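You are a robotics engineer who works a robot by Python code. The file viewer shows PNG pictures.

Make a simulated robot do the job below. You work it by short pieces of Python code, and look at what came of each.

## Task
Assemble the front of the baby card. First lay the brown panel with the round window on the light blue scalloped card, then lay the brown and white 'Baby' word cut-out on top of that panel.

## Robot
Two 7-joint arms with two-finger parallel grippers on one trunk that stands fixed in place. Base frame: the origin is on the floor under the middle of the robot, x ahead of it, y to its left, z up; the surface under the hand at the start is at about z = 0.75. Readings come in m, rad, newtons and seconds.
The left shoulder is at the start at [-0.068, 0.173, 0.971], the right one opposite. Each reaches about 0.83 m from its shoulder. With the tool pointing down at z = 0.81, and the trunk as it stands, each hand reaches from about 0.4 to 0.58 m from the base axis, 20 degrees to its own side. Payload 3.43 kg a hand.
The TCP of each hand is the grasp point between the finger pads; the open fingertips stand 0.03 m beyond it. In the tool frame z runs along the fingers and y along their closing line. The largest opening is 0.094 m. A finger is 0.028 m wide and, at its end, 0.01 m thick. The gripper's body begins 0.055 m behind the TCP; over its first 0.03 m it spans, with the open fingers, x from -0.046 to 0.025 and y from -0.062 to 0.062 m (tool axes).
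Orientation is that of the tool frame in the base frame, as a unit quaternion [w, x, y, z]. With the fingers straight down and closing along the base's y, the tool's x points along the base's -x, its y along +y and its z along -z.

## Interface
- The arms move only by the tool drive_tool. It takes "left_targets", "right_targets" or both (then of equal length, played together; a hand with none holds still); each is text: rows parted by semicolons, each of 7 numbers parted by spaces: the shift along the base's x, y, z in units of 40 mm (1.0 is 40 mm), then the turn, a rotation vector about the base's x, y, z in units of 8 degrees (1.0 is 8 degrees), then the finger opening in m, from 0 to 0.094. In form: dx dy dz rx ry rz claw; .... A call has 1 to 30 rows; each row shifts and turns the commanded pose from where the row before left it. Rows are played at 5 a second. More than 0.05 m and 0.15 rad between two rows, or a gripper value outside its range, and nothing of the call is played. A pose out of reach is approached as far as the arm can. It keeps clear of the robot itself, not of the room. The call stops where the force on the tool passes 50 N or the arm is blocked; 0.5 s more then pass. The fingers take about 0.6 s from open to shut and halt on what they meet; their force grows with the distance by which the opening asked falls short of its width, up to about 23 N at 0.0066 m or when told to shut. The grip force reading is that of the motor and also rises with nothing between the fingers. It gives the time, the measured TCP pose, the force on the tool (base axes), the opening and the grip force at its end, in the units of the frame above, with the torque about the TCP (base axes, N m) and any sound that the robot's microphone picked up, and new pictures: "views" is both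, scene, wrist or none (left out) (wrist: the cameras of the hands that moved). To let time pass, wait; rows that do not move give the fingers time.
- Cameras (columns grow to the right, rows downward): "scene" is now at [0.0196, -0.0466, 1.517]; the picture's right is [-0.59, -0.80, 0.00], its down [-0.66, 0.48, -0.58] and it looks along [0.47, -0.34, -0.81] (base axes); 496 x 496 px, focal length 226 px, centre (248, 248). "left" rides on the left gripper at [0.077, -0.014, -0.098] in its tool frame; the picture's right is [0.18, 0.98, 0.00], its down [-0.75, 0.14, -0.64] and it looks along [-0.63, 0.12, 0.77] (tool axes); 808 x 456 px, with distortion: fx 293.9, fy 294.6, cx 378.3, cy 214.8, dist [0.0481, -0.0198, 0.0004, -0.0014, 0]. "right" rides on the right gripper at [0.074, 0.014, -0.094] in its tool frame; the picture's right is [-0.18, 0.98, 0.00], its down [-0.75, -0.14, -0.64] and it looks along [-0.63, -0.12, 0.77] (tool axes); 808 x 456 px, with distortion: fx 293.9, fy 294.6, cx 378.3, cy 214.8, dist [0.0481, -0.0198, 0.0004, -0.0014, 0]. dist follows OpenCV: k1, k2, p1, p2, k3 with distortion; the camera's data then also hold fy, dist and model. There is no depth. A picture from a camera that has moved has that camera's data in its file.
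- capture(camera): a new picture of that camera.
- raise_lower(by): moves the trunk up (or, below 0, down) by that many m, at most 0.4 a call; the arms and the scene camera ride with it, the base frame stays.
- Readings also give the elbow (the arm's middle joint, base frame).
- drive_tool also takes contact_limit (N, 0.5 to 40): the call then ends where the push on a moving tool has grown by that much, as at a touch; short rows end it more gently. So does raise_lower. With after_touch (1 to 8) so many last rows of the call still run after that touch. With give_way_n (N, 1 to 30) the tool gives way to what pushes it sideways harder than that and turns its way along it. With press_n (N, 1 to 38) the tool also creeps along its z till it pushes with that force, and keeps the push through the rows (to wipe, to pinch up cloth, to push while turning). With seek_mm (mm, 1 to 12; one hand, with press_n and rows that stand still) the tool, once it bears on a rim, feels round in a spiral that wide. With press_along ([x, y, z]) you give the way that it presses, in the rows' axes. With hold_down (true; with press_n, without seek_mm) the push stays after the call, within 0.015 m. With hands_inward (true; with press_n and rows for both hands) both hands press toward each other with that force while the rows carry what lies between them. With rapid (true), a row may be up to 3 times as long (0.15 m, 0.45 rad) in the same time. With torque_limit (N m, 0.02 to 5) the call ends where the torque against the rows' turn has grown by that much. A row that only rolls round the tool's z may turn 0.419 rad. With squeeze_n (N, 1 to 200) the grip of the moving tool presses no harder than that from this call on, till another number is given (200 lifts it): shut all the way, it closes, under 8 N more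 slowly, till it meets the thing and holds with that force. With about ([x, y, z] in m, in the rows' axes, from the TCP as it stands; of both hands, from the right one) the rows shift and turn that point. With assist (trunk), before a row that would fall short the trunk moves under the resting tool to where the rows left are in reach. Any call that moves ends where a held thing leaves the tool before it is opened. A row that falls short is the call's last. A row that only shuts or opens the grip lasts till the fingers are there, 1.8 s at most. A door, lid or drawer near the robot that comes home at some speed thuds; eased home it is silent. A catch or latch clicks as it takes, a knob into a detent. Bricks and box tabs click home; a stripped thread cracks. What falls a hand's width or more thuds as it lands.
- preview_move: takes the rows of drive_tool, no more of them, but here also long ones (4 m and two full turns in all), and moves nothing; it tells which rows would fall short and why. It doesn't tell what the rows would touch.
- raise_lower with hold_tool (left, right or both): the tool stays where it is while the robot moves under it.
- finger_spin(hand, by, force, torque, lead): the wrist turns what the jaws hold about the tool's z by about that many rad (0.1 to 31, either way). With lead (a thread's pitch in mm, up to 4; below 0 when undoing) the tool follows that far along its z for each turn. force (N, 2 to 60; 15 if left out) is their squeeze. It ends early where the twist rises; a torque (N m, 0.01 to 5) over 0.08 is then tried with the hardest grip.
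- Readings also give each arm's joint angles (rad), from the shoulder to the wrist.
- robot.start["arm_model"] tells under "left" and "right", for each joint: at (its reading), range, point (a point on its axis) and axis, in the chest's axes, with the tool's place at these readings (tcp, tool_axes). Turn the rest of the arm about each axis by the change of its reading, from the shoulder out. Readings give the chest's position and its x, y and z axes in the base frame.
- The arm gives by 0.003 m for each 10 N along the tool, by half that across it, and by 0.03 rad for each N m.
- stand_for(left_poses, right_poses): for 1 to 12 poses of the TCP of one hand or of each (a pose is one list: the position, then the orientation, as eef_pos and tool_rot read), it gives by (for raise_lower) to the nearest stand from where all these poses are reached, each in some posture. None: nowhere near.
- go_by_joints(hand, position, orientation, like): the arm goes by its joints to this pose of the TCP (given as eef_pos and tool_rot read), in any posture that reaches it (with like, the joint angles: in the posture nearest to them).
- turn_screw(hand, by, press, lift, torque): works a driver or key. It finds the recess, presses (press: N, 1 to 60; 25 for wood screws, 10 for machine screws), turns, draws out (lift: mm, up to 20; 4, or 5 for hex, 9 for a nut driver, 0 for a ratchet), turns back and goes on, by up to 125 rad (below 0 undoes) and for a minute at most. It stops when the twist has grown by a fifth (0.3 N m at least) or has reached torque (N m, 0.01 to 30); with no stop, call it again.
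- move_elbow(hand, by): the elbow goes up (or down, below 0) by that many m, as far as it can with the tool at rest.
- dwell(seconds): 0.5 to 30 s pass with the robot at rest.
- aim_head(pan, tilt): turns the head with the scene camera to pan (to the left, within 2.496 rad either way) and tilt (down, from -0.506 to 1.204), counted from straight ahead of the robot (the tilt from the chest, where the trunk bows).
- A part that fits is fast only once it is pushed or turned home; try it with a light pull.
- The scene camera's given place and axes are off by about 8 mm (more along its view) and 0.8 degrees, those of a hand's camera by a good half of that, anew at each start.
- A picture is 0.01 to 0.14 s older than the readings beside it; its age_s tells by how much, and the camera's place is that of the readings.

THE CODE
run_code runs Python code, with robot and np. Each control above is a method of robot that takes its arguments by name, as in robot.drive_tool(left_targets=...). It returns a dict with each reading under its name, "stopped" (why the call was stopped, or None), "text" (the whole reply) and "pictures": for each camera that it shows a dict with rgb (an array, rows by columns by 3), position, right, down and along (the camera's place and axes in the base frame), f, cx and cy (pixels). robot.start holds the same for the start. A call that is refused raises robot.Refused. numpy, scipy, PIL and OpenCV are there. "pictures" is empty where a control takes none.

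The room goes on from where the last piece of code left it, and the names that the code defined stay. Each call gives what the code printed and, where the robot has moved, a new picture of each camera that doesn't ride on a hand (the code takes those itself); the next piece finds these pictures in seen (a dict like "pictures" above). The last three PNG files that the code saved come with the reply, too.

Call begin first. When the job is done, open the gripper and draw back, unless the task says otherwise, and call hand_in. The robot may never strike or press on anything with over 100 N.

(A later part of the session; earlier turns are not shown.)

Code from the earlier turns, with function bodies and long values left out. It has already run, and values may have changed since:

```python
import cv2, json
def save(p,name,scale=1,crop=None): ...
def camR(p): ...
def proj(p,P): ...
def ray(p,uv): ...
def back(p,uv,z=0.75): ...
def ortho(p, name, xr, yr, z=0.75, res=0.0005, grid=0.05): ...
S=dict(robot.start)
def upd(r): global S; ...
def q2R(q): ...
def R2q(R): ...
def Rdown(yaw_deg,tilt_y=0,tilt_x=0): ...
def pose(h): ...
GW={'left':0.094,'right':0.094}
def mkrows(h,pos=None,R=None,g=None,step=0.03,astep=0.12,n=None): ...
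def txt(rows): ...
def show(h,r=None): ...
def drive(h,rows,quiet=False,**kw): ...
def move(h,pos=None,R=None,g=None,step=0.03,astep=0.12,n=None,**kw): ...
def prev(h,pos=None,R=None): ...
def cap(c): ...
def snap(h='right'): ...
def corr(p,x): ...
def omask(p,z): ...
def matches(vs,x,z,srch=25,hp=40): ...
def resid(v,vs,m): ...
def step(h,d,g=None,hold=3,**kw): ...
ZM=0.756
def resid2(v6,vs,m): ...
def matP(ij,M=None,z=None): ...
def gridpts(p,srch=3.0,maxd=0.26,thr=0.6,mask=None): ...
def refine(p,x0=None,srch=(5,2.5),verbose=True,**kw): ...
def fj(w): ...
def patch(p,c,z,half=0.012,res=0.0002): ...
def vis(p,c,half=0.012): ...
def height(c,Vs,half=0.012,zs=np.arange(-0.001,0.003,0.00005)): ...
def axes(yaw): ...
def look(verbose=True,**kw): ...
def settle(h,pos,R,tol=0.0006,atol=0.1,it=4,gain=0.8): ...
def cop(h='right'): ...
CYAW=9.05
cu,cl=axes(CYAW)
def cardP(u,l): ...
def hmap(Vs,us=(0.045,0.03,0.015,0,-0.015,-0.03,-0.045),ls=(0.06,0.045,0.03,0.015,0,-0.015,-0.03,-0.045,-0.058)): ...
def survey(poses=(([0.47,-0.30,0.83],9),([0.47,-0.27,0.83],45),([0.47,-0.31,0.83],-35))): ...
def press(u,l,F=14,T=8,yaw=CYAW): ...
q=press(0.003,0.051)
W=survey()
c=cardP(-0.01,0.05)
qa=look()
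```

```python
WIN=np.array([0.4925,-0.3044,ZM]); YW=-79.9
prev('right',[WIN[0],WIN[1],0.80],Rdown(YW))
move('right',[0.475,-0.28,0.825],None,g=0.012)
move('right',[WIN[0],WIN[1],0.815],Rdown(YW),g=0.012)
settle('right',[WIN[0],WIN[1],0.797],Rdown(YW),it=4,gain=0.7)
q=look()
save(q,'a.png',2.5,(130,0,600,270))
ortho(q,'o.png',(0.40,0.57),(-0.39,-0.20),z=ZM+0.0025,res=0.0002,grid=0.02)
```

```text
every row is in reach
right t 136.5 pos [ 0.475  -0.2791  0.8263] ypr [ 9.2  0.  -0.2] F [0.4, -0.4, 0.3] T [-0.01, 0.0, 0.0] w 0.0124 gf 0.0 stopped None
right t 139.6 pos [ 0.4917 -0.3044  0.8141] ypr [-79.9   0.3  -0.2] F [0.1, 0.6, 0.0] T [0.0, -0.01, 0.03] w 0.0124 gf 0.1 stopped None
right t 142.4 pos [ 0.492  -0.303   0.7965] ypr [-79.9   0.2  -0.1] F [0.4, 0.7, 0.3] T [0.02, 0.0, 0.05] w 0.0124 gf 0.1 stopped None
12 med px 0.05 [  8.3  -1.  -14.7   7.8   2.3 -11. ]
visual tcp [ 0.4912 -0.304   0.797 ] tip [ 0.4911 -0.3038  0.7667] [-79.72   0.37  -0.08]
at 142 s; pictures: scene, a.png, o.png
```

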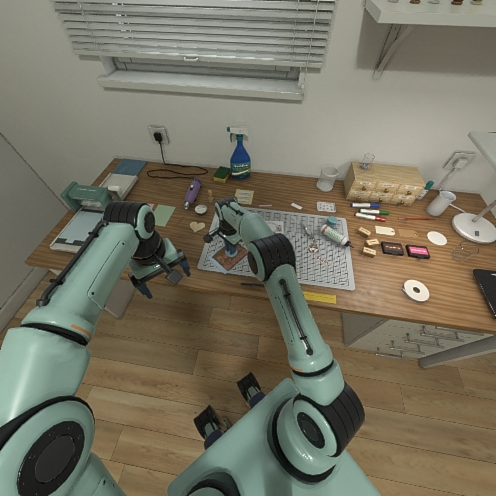

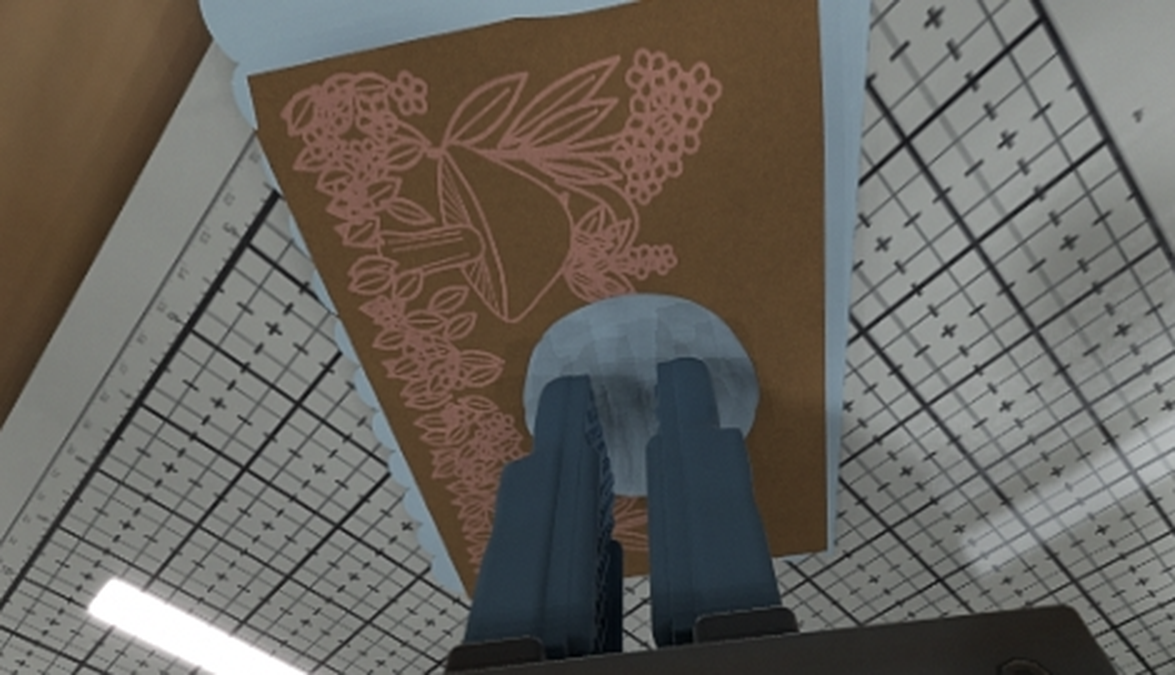

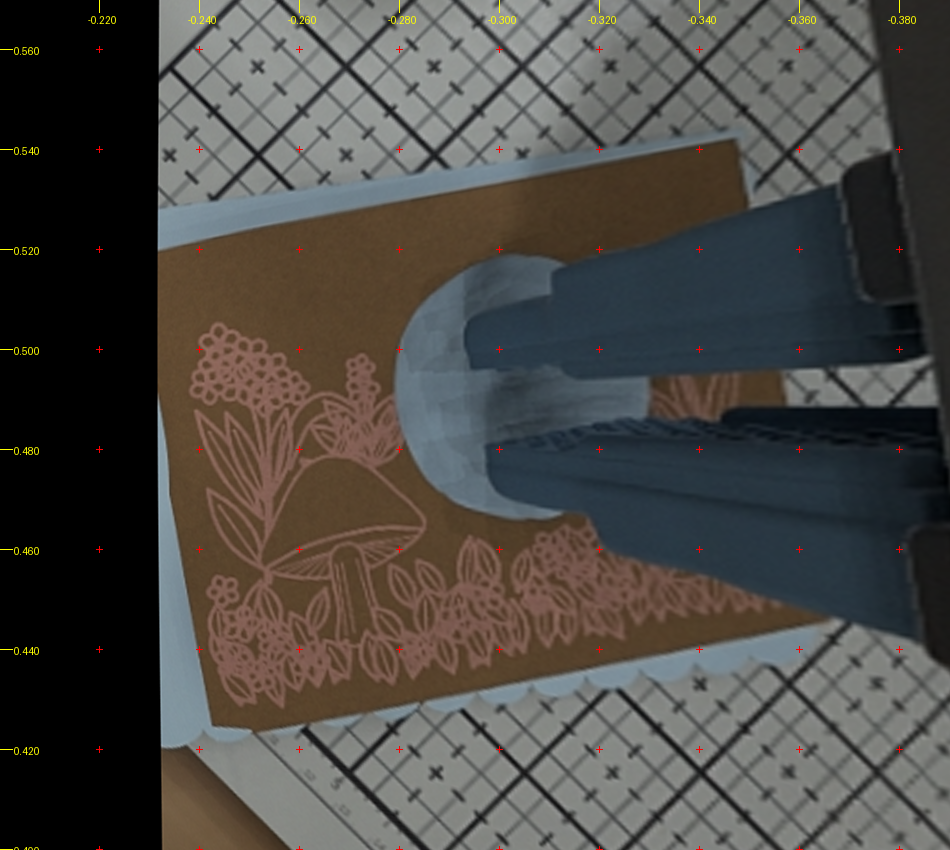

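```python
d=np.array([0.0027,-0.0003,0.7895-q['vp'][2]])
r=drive('right',[list(d/5/0.04)+[0,0,0,GW['right']]]*5+[[0]*6+[GW['right']]]*2)
q=look()
for i in range(8):
    if S['right_eef_pos'][2]<0.7874 or S['right_contact_force'][2]>1.8: break
    step('right',[0,0,-0.0005],hold=2)
q=look()
save(q,'a.png',2.5,(130,0,600,270))
ortho(q,'o.png',(0.40,0.57),(-0.39,-0.20),z=ZM+0.0015,res=0.0002,grid=0.02)
```

```text
right t 144.0 pos [ 0.495  -0.3053  0.7889] ypr [-79.9   0.2  -0.1] F [0.5, -0.1, 0.1] T [-0.01, -0.02, -0.01] w 0.0124 gf 0.0 stopped None
11 med px 0.04 [  9.1   0.1 -14.    6.3   1.2  -9.6]
visual tcp [ 0.4952 -0.3054  0.7888] tip [ 0.4952 -0.3053  0.7585] [-7.98e+01  3.10e-01  1.00e-02]
right t 144.6 pos [ 0.495  -0.3052  0.7892] ypr [-79.9   0.2  -0.1] F [-0.1, -0.5, -0.6] T [-0.03, 0.01, 0.01] w 0.0124 gf 0.1 stopped None
right t 145.3 pos [ 0.4951 -0.3057  0.7879] ypr [-79.9   0.2  -0.1] F [0.6, -0.1, 0.7] T [-0.02, 0.02, 0.03] w 0.0124 gf 0.0 stopped None
right t 146.0 pos [ 0.4951 -0.3056  0.7879] ypr [-79.9   0.2  -0.1] F [-0.2, -0.6, 0.3] T [0.01, 0.0, 0.0] w 0.0124 gf 0.1 stopped None
right t 146.7 pos [ 0.4937 -0.3051  0.7887] ypr [-79.9   0.2  -0.1] F [0.3, 0.7, 1.5] T [0.02, -0.02, 0.0] w 0.0124 gf 0.1 stopped None
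right t 147.4 pos [ 0.4937 -0.3051  0.7887] ypr [-79.9   0.2  -0.1] F [0.7, -0.4, 0.5] T [0.01, -0.01, 0.01] w 0.0124 gf 0.1 stopped None
right t 148.1 pos [ 0.4947 -0.3046  0.7875] ypr [-79.9   0.2  -0.1] F [0.6, -0.8, 1.7] T [-0.05, -0.01, -0.01] w 0.0123 gf 0.1 stopped None
right t 148.8 pos [ 0.4947 -0.3046  0.7874] ypr [-79.9   0.2  -0.1] F [-0.6, 0.1, 2.5] T [-0.02, -0.02, -0.03] w 0.0124 gf 0.1 stopped None
14 med px 0.06 [  9.6  -1.2 -14.3   7.3   2.1 -12.2]
visual tcp [ 0.4936 -0.3044  0.7876] tip [ 0.4936 -0.3042  0.7573] [-7.966e+01  3.600e-01 -5.000e-02]
at 149 s; pictures: scene, a.png, o.png
```

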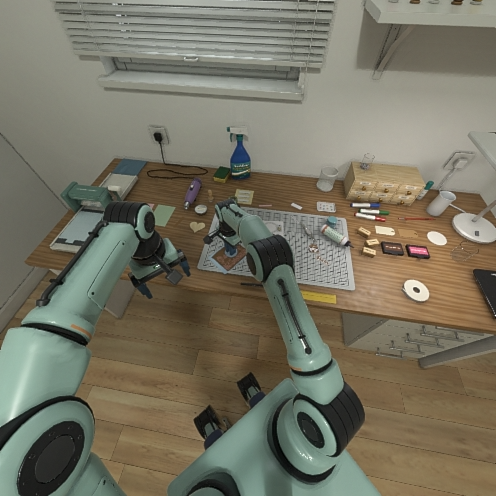

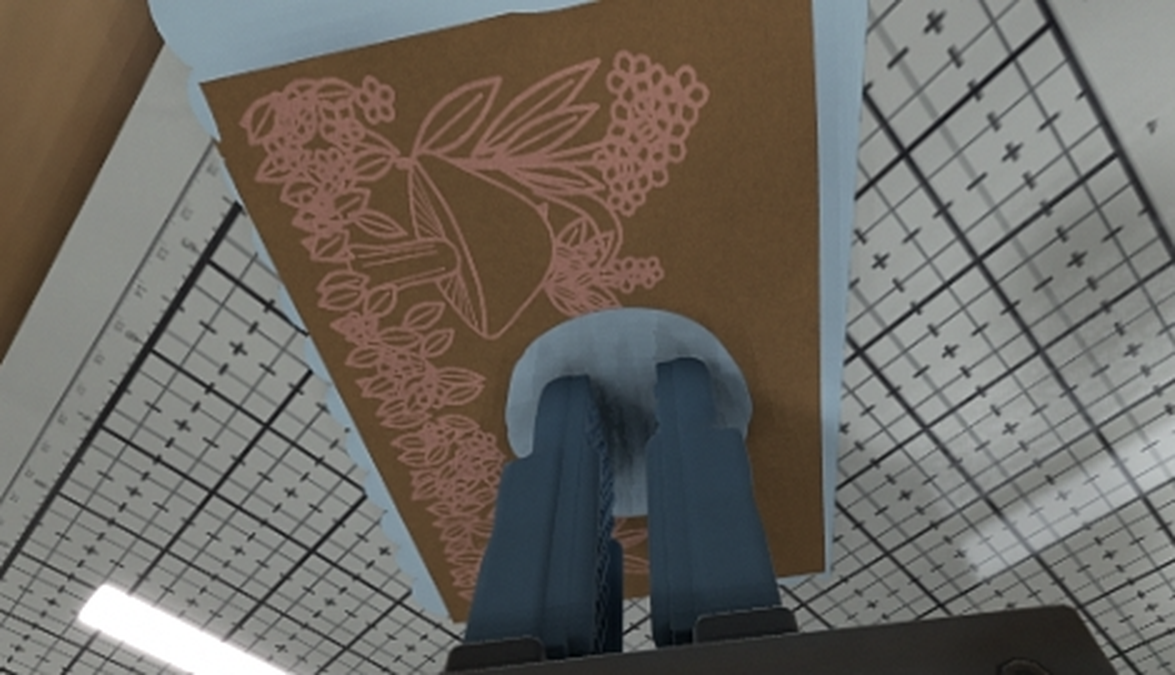

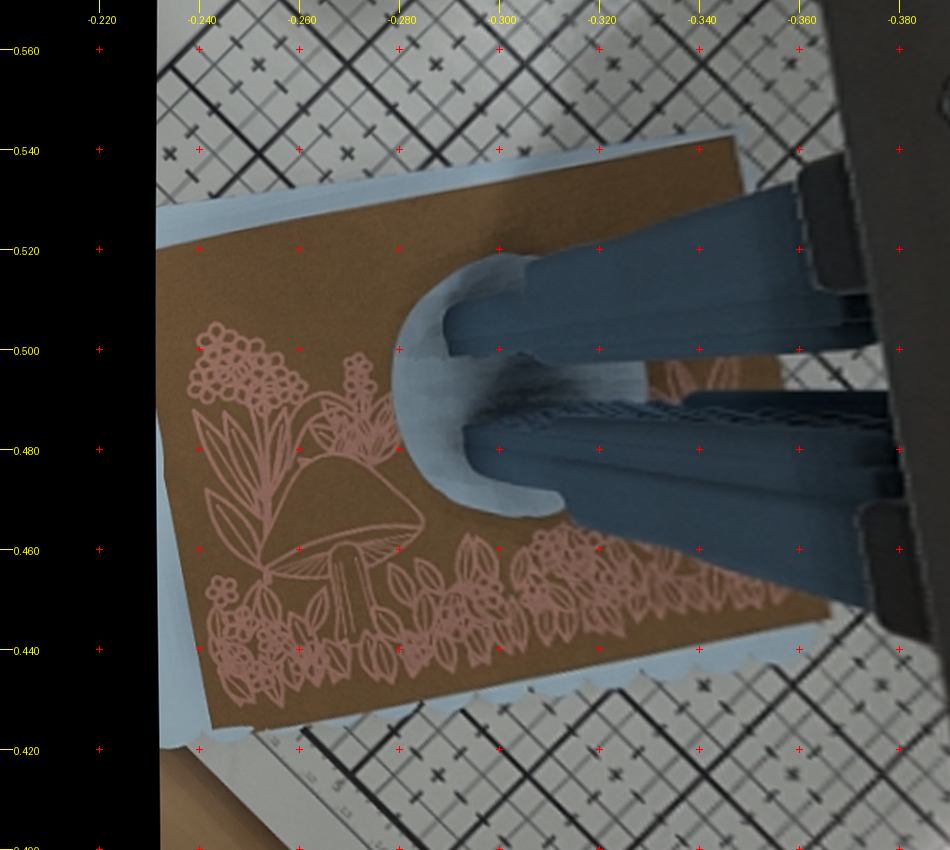

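```python
step('right',[0,0,0.0007],hold=3)
def gset(g,n=3,**kw): return drive('right',[[0]*6+[g]]*n,**kw)
for g in (0.016,0.0195):
    gset(g,4)
q=look()
save(q,'a.png',2.5,(130,0,600,270))
ortho(q,'o.png',(0.40,0.57),(-0.39,-0.20),z=ZM+0.0015,res=0.0002,grid=0.02)
```

```text
right t 149.7 pos [ 0.4947 -0.3045  0.7874] ypr [-79.9   0.2   0. ] F [0.1, -0.4, 3.2] T [-0.02, -0.05, 0.01] w 0.0124 gf 0.2 stopped None
right t 150.7 pos [ 0.4946 -0.3045  0.7877] ypr [-79.9   0.2  -0.1] F [0.7, -0.6, 1.5] T [-0.01, 0.02, 0.01] w 0.0154 gf 0.0 stopped None
right t 151.7 pos [ 0.4945 -0.3044  0.7876] ypr [-79.9   0.2  -0.1] F [0.2, -0.5, 1.6] T [-0.01, -0.01, 0.03] w 0.0191 gf 0.1 stopped None
14 med px 0.07 [  9.7  -1.2 -14.3   7.2   2.  -12.2]
visual tcp [ 0.4934 -0.3041  0.7878] tip [ 0.4934 -0.3039  0.7575] [-7.966e+01  3.500e-01 -4.000e-02]
at 152 s; pictures: scene, a.png, o.png
```

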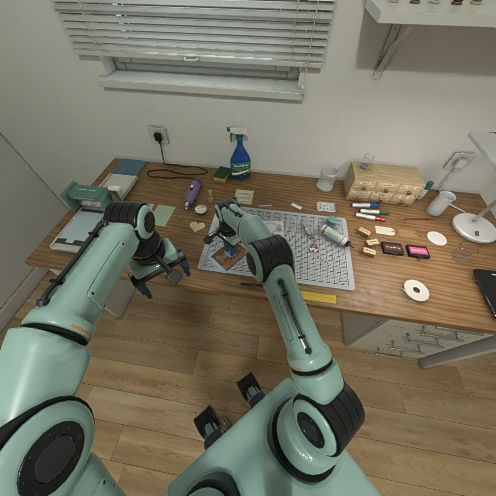

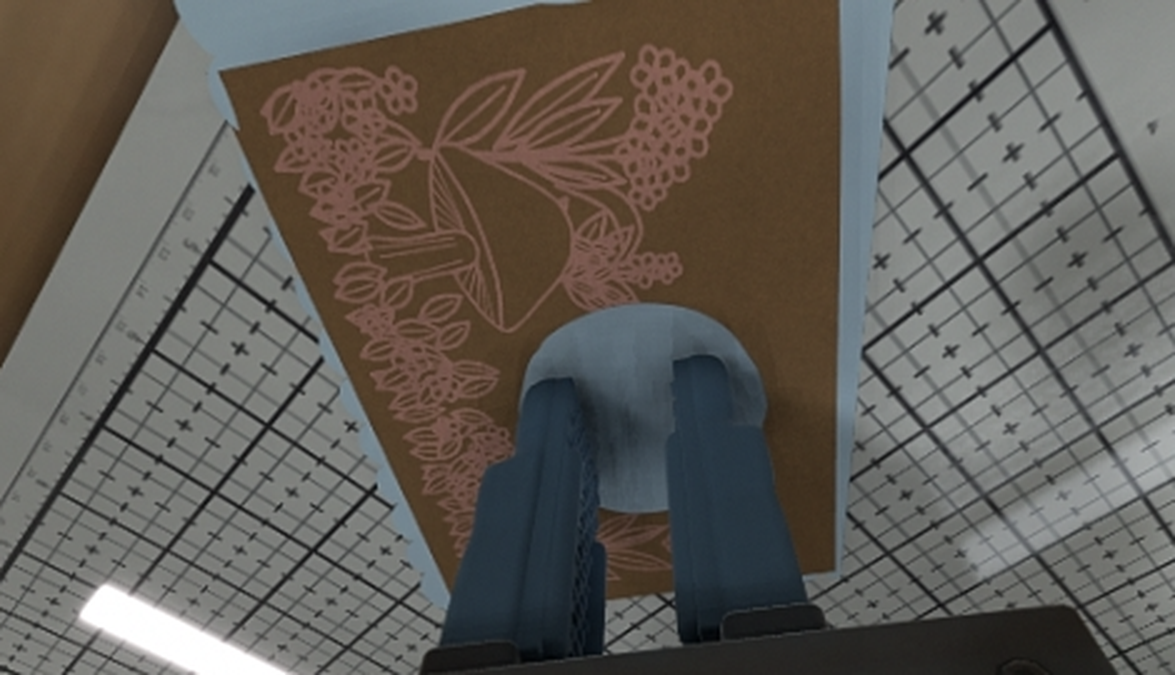

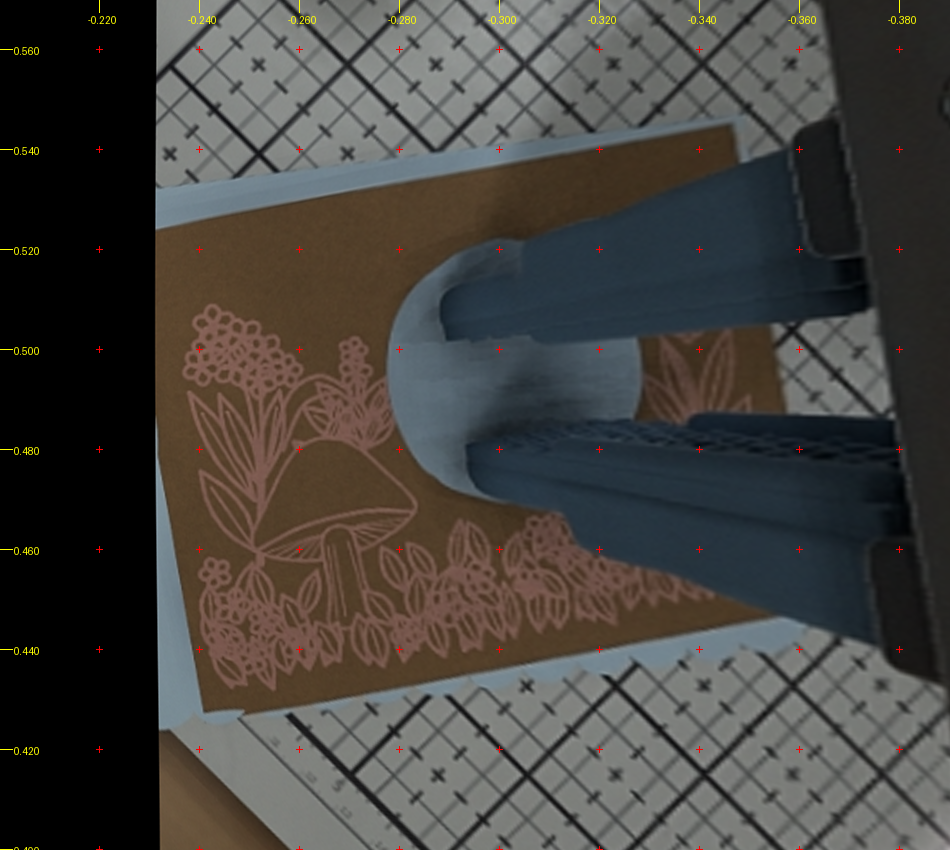

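```python
for i in range(4):
    step('right',[0,0,0.0005],hold=2)
    if S['right_eef_pos'][2]>=0.7880: break
step('right',cu*0.002,hold=3)
q=look()
save(q,'a.png',4,(280,90,520,250))
ortho(q,'o.png',(0.40,0.57),(-0.39,-0.20),z=ZM+0.002,res=0.0002,grid=0.02)
```

```text
right t 152.4 pos [ 0.4944 -0.3044  0.7877] ypr [-79.9   0.2  -0.1] F [-0.2, 0.4, 1.3] T [-0.01, -0.01, 0.02] w 0.0194 gf 0.0 stopped None
right t 153.1 pos [ 0.4944 -0.3044  0.7878] ypr [-79.9   0.2  -0.1] F [-0.2, -1.7, 0.4] T [0.02, 0.01, -0.02] w 0.0194 gf 0.1 stopped None
right t 153.8 pos [ 0.4944 -0.3044  0.7879] ypr [-79.9   0.2  -0.1] F [-0.5, 0.6, 1.1] T [-0.01, 0.0, -0.02] w 0.0195 gf 0.1 stopped None
right t 154.5 pos [ 0.4939 -0.3043  0.7891] ypr [-79.9   0.2  -0.1] F [1.0, -0.4, 0.2] T [0.04, 0.0, 0.01] w 0.0196 gf 0.0 stopped None
right t 155.4 pos [ 0.4981 -0.3051  0.79  ] ypr [-79.9   0.2  -0.1] F [0.6, 0.0, -0.7] T [0.03, 0.01, 0.0] w 0.0196 gf 0.0 stopped None
11 med px 0.05 [  8.5  -0.8 -14.8   6.3   3.  -11. ]
visual tcp [ 0.4976 -0.3057  0.7905] tip [ 0.4975 -0.3055  0.7602] [-7.973e+01  4.100e-01  1.000e-02]
at 155 s; pictures: scene, a.png, o.png
```

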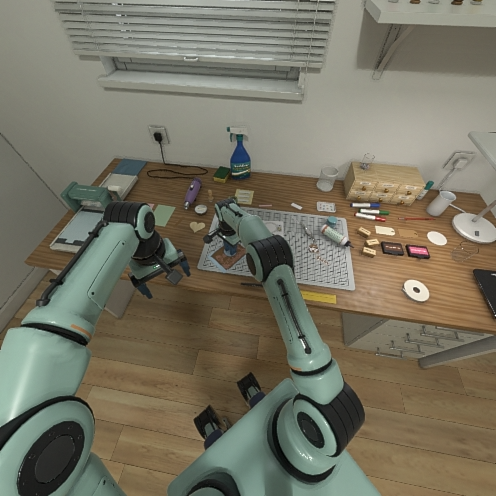

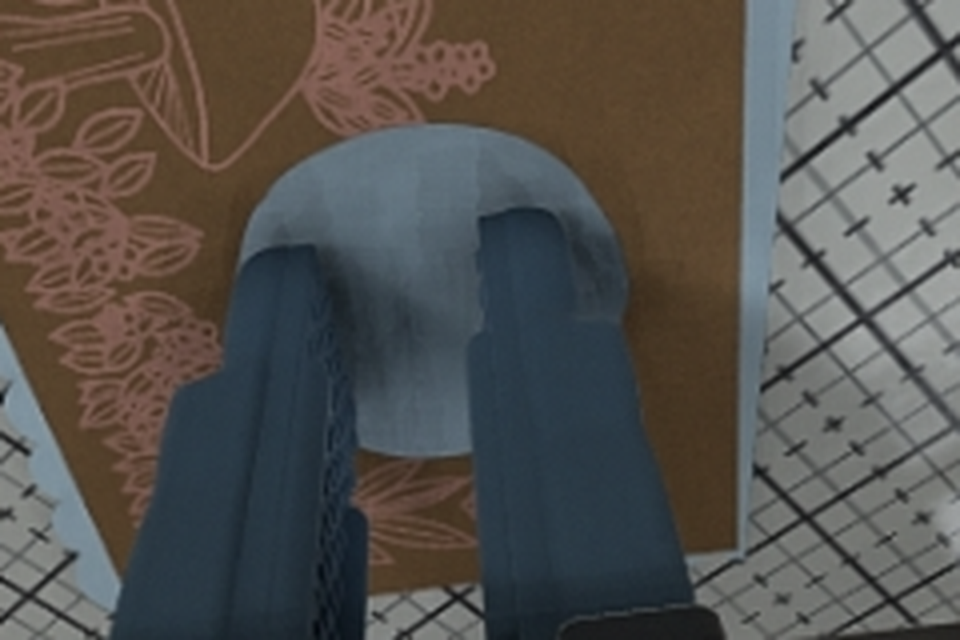

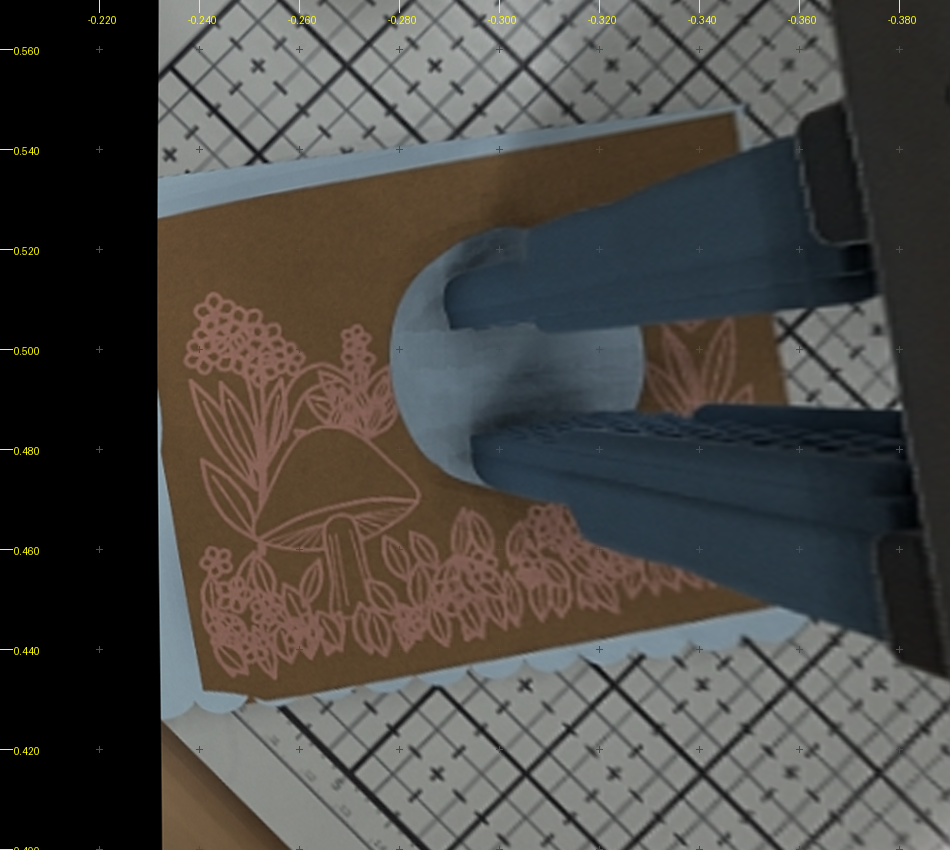

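```python
for i in range(5):
    step('right',[0,0,-0.0007],hold=2)
    if S['right_eef_pos'][2]<=0.7884: break
q=look()
save(q,'a.png',2.5,(130,0,600,270))
gset(0.0227,4)
q=look()
save(q,'b.png',2.5,(130,0,600,270))
ortho(q,'o.png',(0.40,0.57),(-0.39,-0.20),z=ZM+0.002,res=0.0002,grid=0.02)
```

```text
right t 156.2 pos [ 0.4969 -0.3047  0.7875] ypr [-79.9   0.2  -0.1] F [0.2, 0.7, 0.6] T [0.0, -0.04, -0.03] w 0.0196 gf 0.0 stopped None
12 med px 0.05 [  9.   -0.5 -14.9   5.7   3.2 -10.8]
visual tcp [ 0.4967 -0.3047  0.7882] tip [ 0.4967 -0.3045  0.7579] [-7.974e+01  4.200e-01  4.000e-02]
right t 157.2 pos [ 0.4968 -0.3047  0.7876] ypr [-79.9   0.2  -0.1] F [0.0, 0.3, 0.6] T [0.0, 0.0, 0.0] w 0.0223 gf 0.0 stopped None
11 med px 0.04 [  9.1  -0.3 -15.    6.1   3.2 -10.6]
visual tcp [ 0.4967 -0.3047  0.7883] tip [ 0.4967 -0.3044  0.758 ] [-7.975e+01  4.200e-01  2.000e-02]
at 157 s; pictures: scene, a.png, b.png, o.png
```

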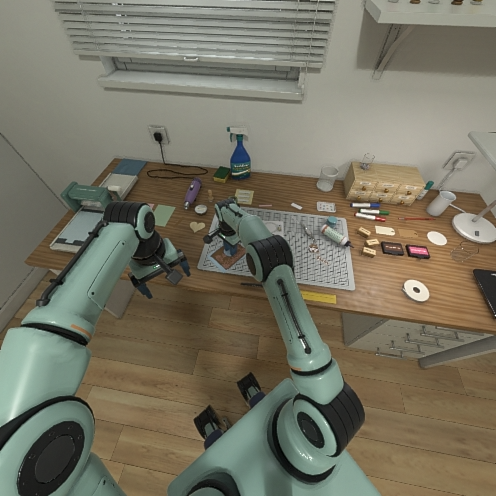

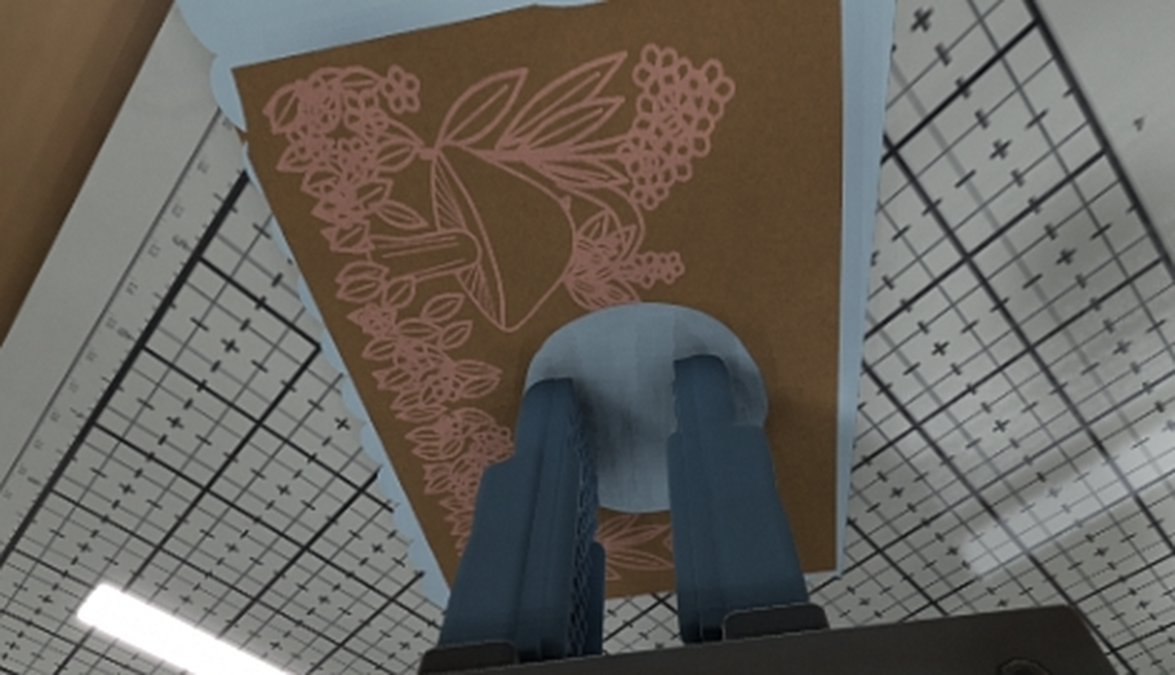

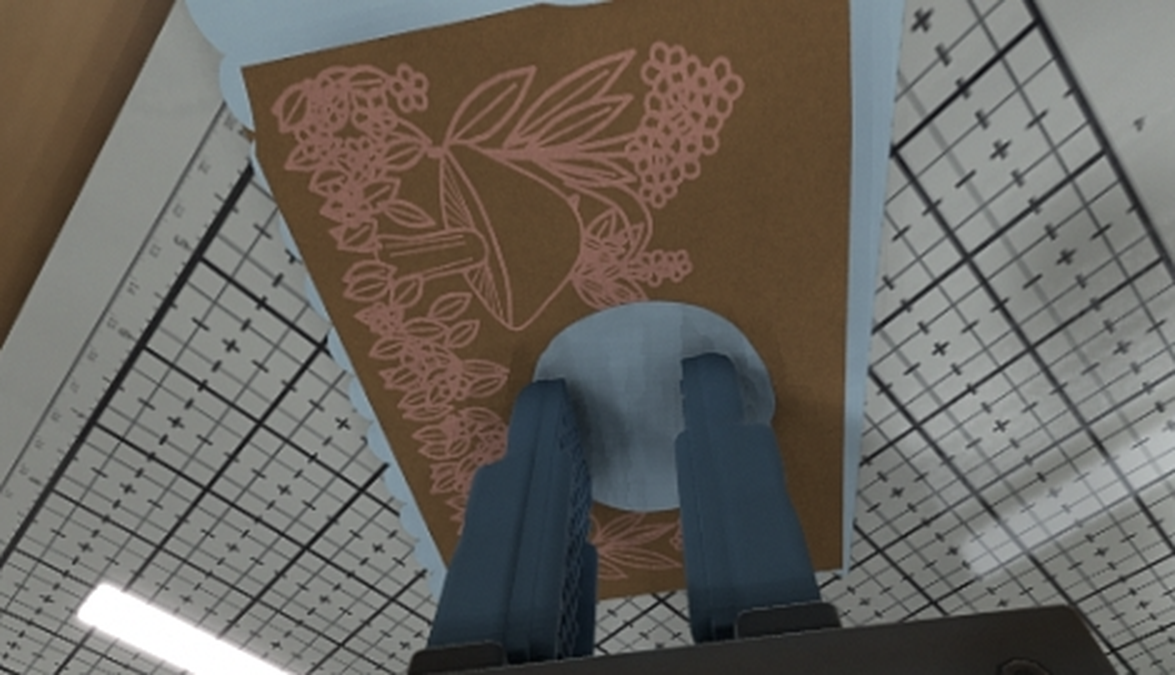

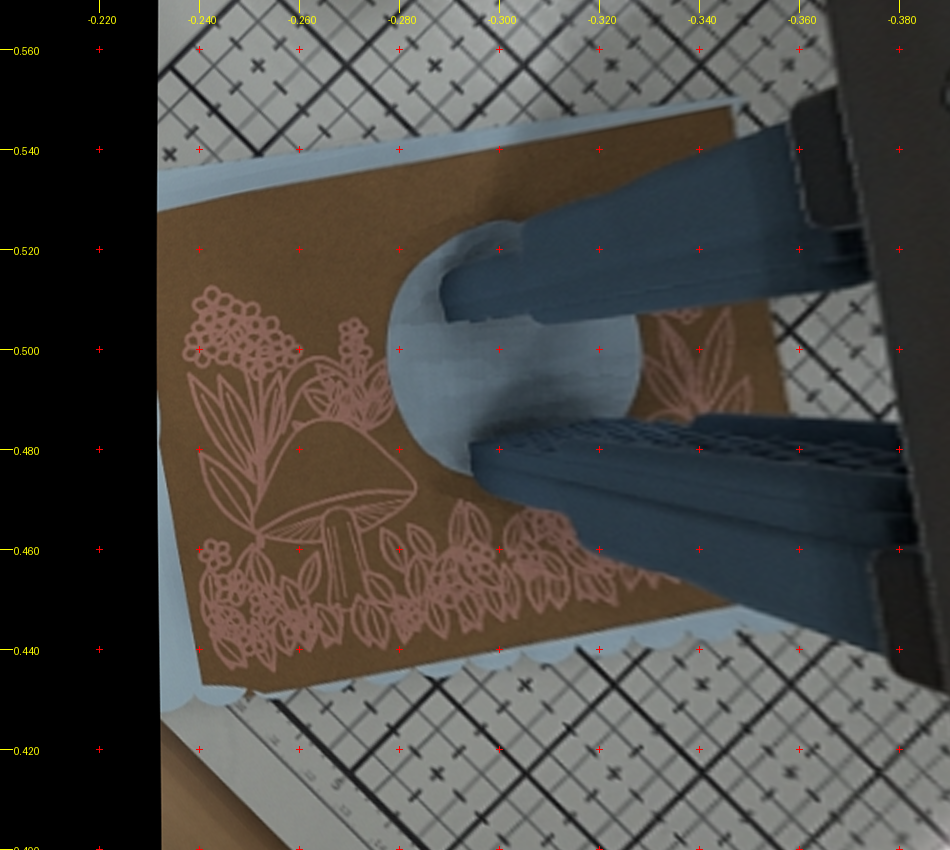

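```python
def shift(qa,qb,c,z,half=0.010,s=0.006):
    A=patch(qa,c,z,half); B=patch(qb,c,z,half+s)
    m=cv2.matchTemplate(B,A,cv2.TM_CCOEFF_NORMED); r,cc=np.unravel_index(m.argmax(),m.shape)
    n=(m.shape[0]-1)/2
    return np.round([-(r-n)*0.2,-(cc-n)*0.2,m.max()],2)
q0=q
for g in (0.026,0.0293):
    gset(g,4); q=look(False); print('panel shift mm',shift(q0,q,(0.465,-0.268),ZM+0.004)); q0=q
    if g-S['right_gripper_width']>0.0009: break
save(q,'b.png',2.5,(130,0,600,270))
ortho(q,'o.png',(0.40,0.57),(-0.39,-0.20),z=ZM+0.002,res=0.0002,grid=0.02)
pl=cap('left'); save(pl,'l.png',4,(0,0,300,220))
```

```text
right t 158.2 pos [ 0.4968 -0.3047  0.7877] ypr [-79.9   0.2  -0.1] F [-1.3, -0.7, 0.4] T [-0.02, -0.01, 0.01] w 0.0268 gf 0.1 stopped None
panel shift mm [2.   0.4  0.93]
right t 159.2 pos [ 0.4968 -0.3047  0.7877] ypr [-79.9   0.2  -0.1] F [-0.4, 0.5, 0.2] T [-0.02, -0.03, 0.0] w 0.0294 gf 0.1 stopped None
panel shift mm [1.4  0.2  0.95]
at 159 s; pictures: scene, b.png, o.png, l.png
```

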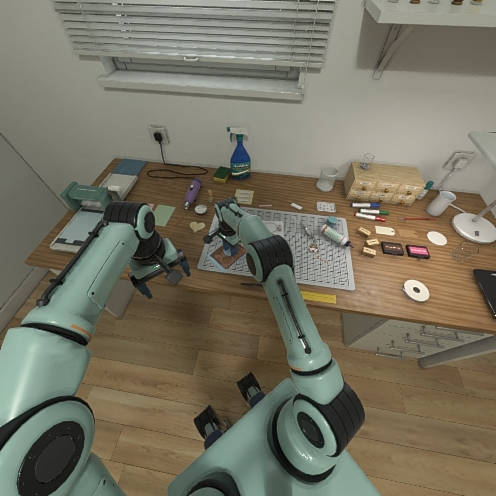

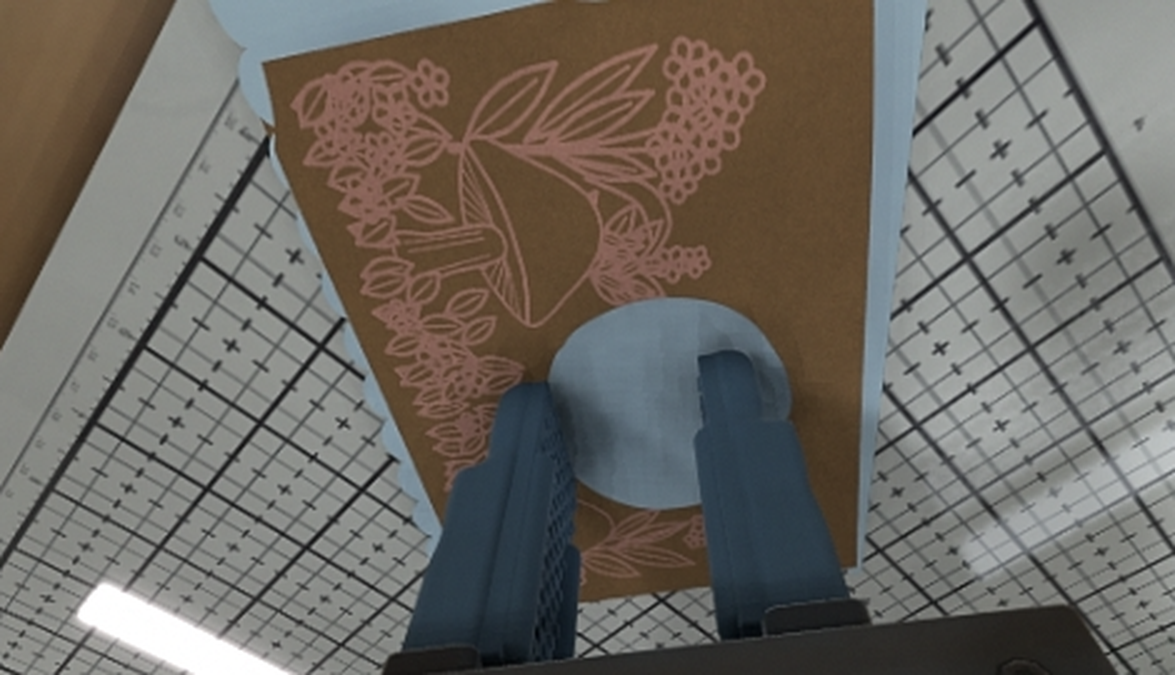

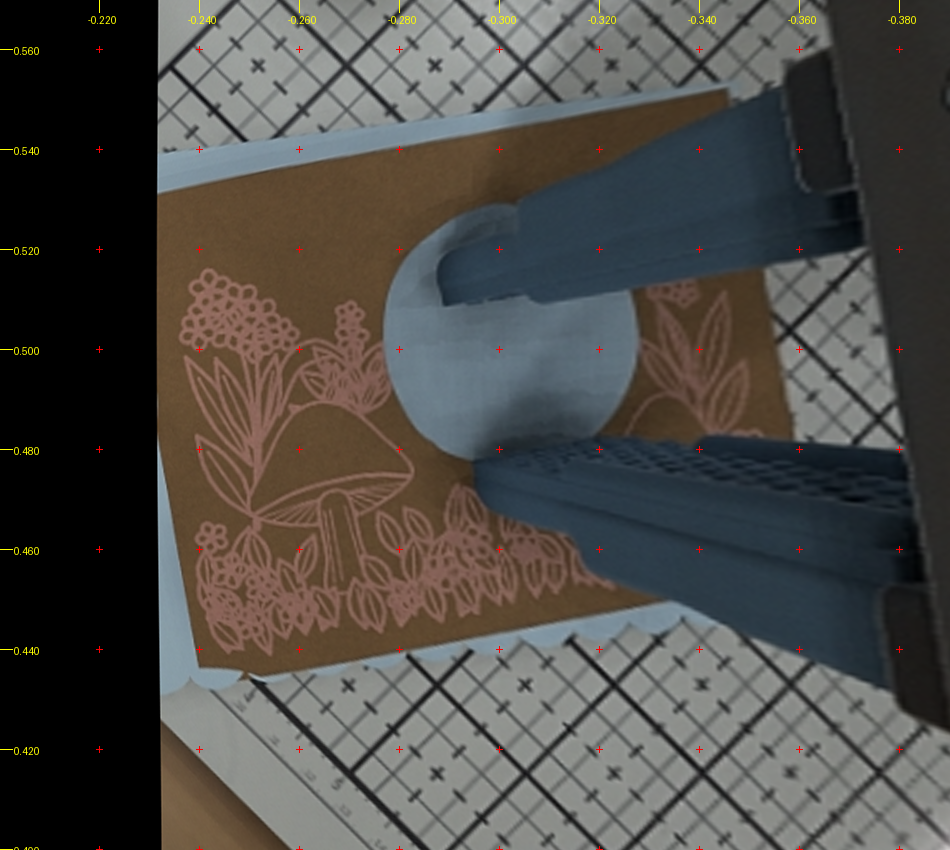

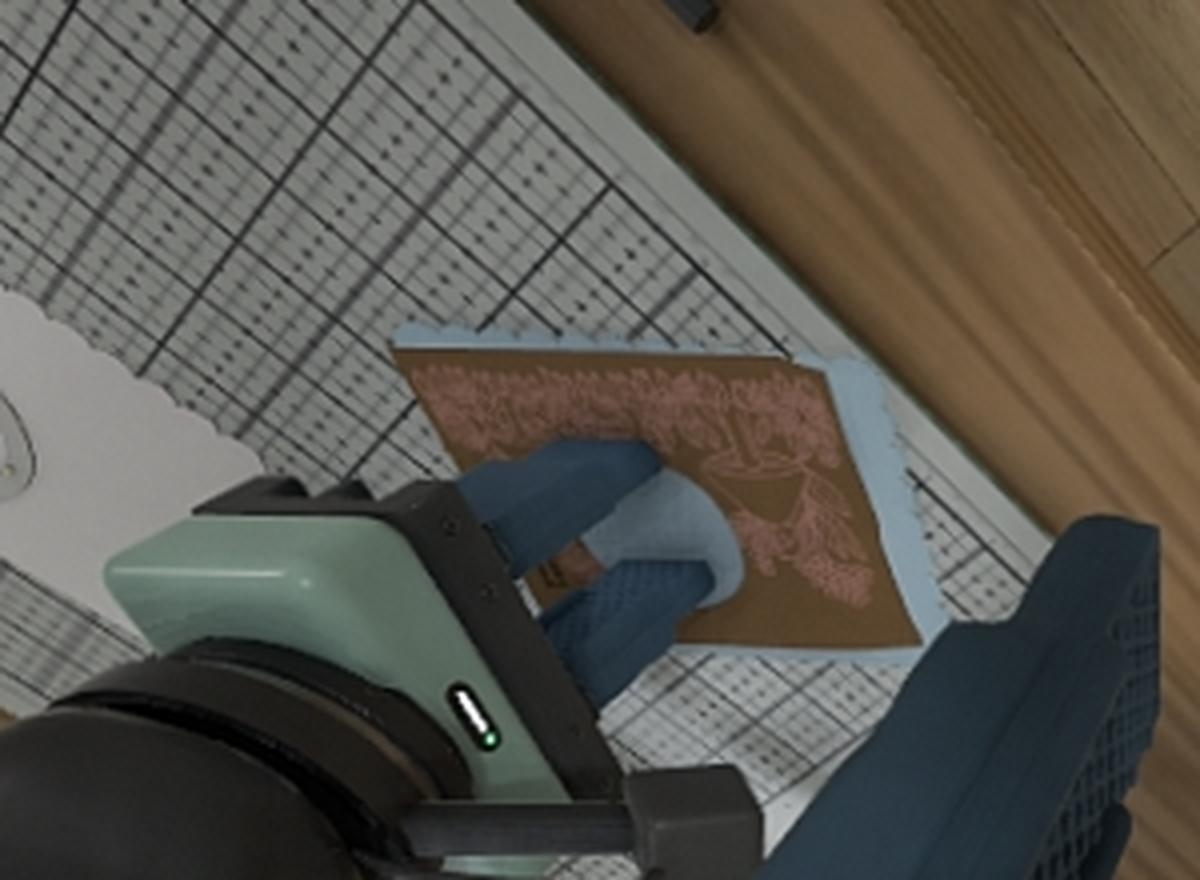

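```python
r=drive('right',[[0,0,0.002/0.04,0,0,0,GW['right']]]*6+[[0,0,0.006/0.04,0,0,0,GW['right']]]*2)
move('right',[0.49,-0.27,0.812],Rdown(YW),g=0.094); step('right',[0,0,0],hold=1,quiet=True)
qa=look(); save(qa,'a.png',3,(200,0,600,260))
Rt=Rdown(YW,-30)
print(Rt.apply([0,0,1]),Rt.apply([0.083,0.014,-0.108]))
prev('right',[0.488,-0.27,0.80],Rt)
ortho(qa,'o.png',(0.40,0.57),(-0.39,-0.20),z=ZM+0.001,res=0.0002,grid=0.02)
```

```text
right t 161.3 pos [ 0.4963 -0.3039  0.8117] ypr [-79.9   0.2  -0.1] F [-0.7, -0.1, 0.2] T [0.0, -0.01, -0.03] w 0.0294 gf 0.0 stopped None
right t 162.3 pos [ 0.4906 -0.2709  0.8112] ypr [-79.8  -0.2   0.3] F [-0.5, -0.6, 0.4] T [0.0, 0.02, 0.02] w 0.0942 gf 0.1 stopped None
3 med px 0.0 [ 11.5   1.9 -14.1  28.1 -13.5  -9.6]
visual tcp [ 0.4902 -0.2702  0.8129] tip [ 0.4899 -0.2708  0.7826] [-79.71  -0.9   -0.78]
[ 0.08768336 -0.49225159 -0.8660254 ] [-0.00829214  0.1263845   0.05203074]
every row is in reach
at 163 s; pictures: scene, a.png, o.png
```

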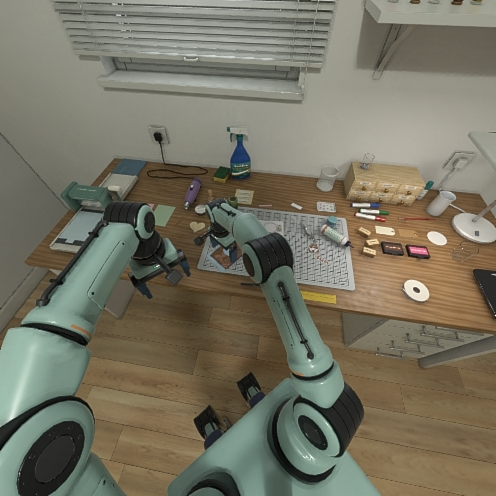

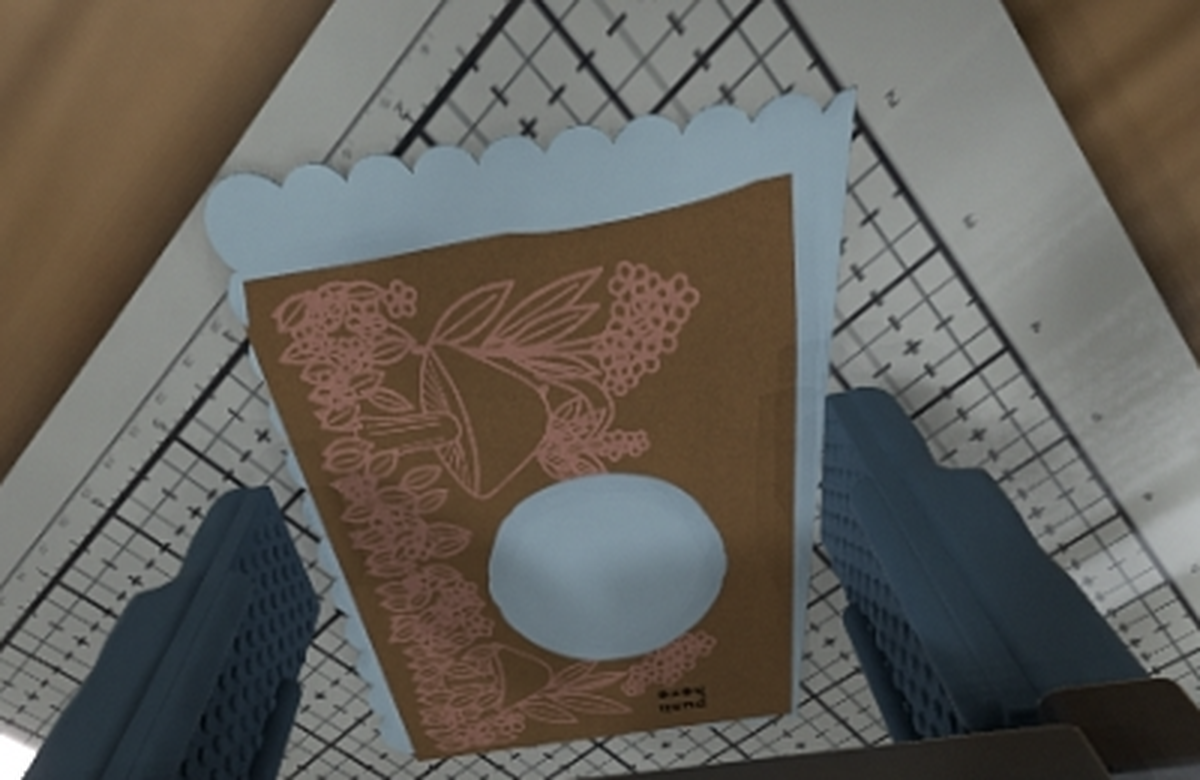

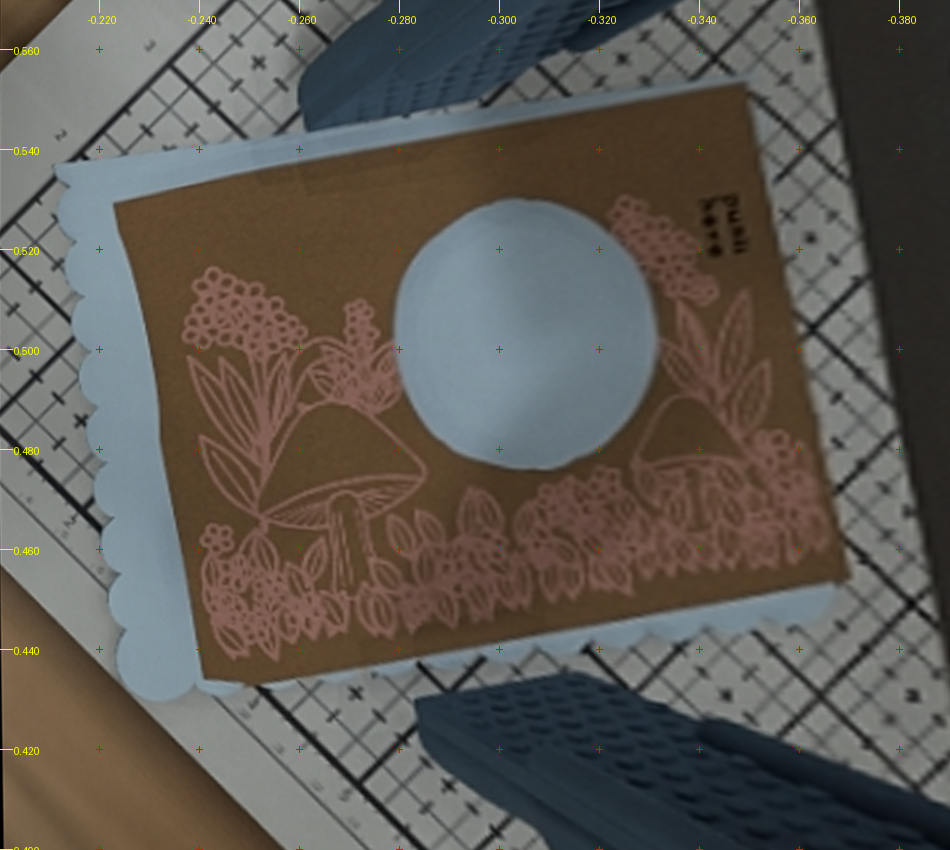

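```python
move('right',[0.488,-0.262,0.802],Rt); step('right',[0,0,0],hold=1,quiet=True)
qb=snap(); save(qb,'a.png',3.5,(200,20,600,260))
```

```text
right t 164.3 pos [ 0.4883 -0.2622  0.8024] ypr [-80.1 -29.5  -0. ] F [-0.1, -0.6, -0.2] T [-0.03, 0.0, -0.02] w 0.0942 gf 0.1 stopped None
at 165 s; pictures: scene, a.png
```

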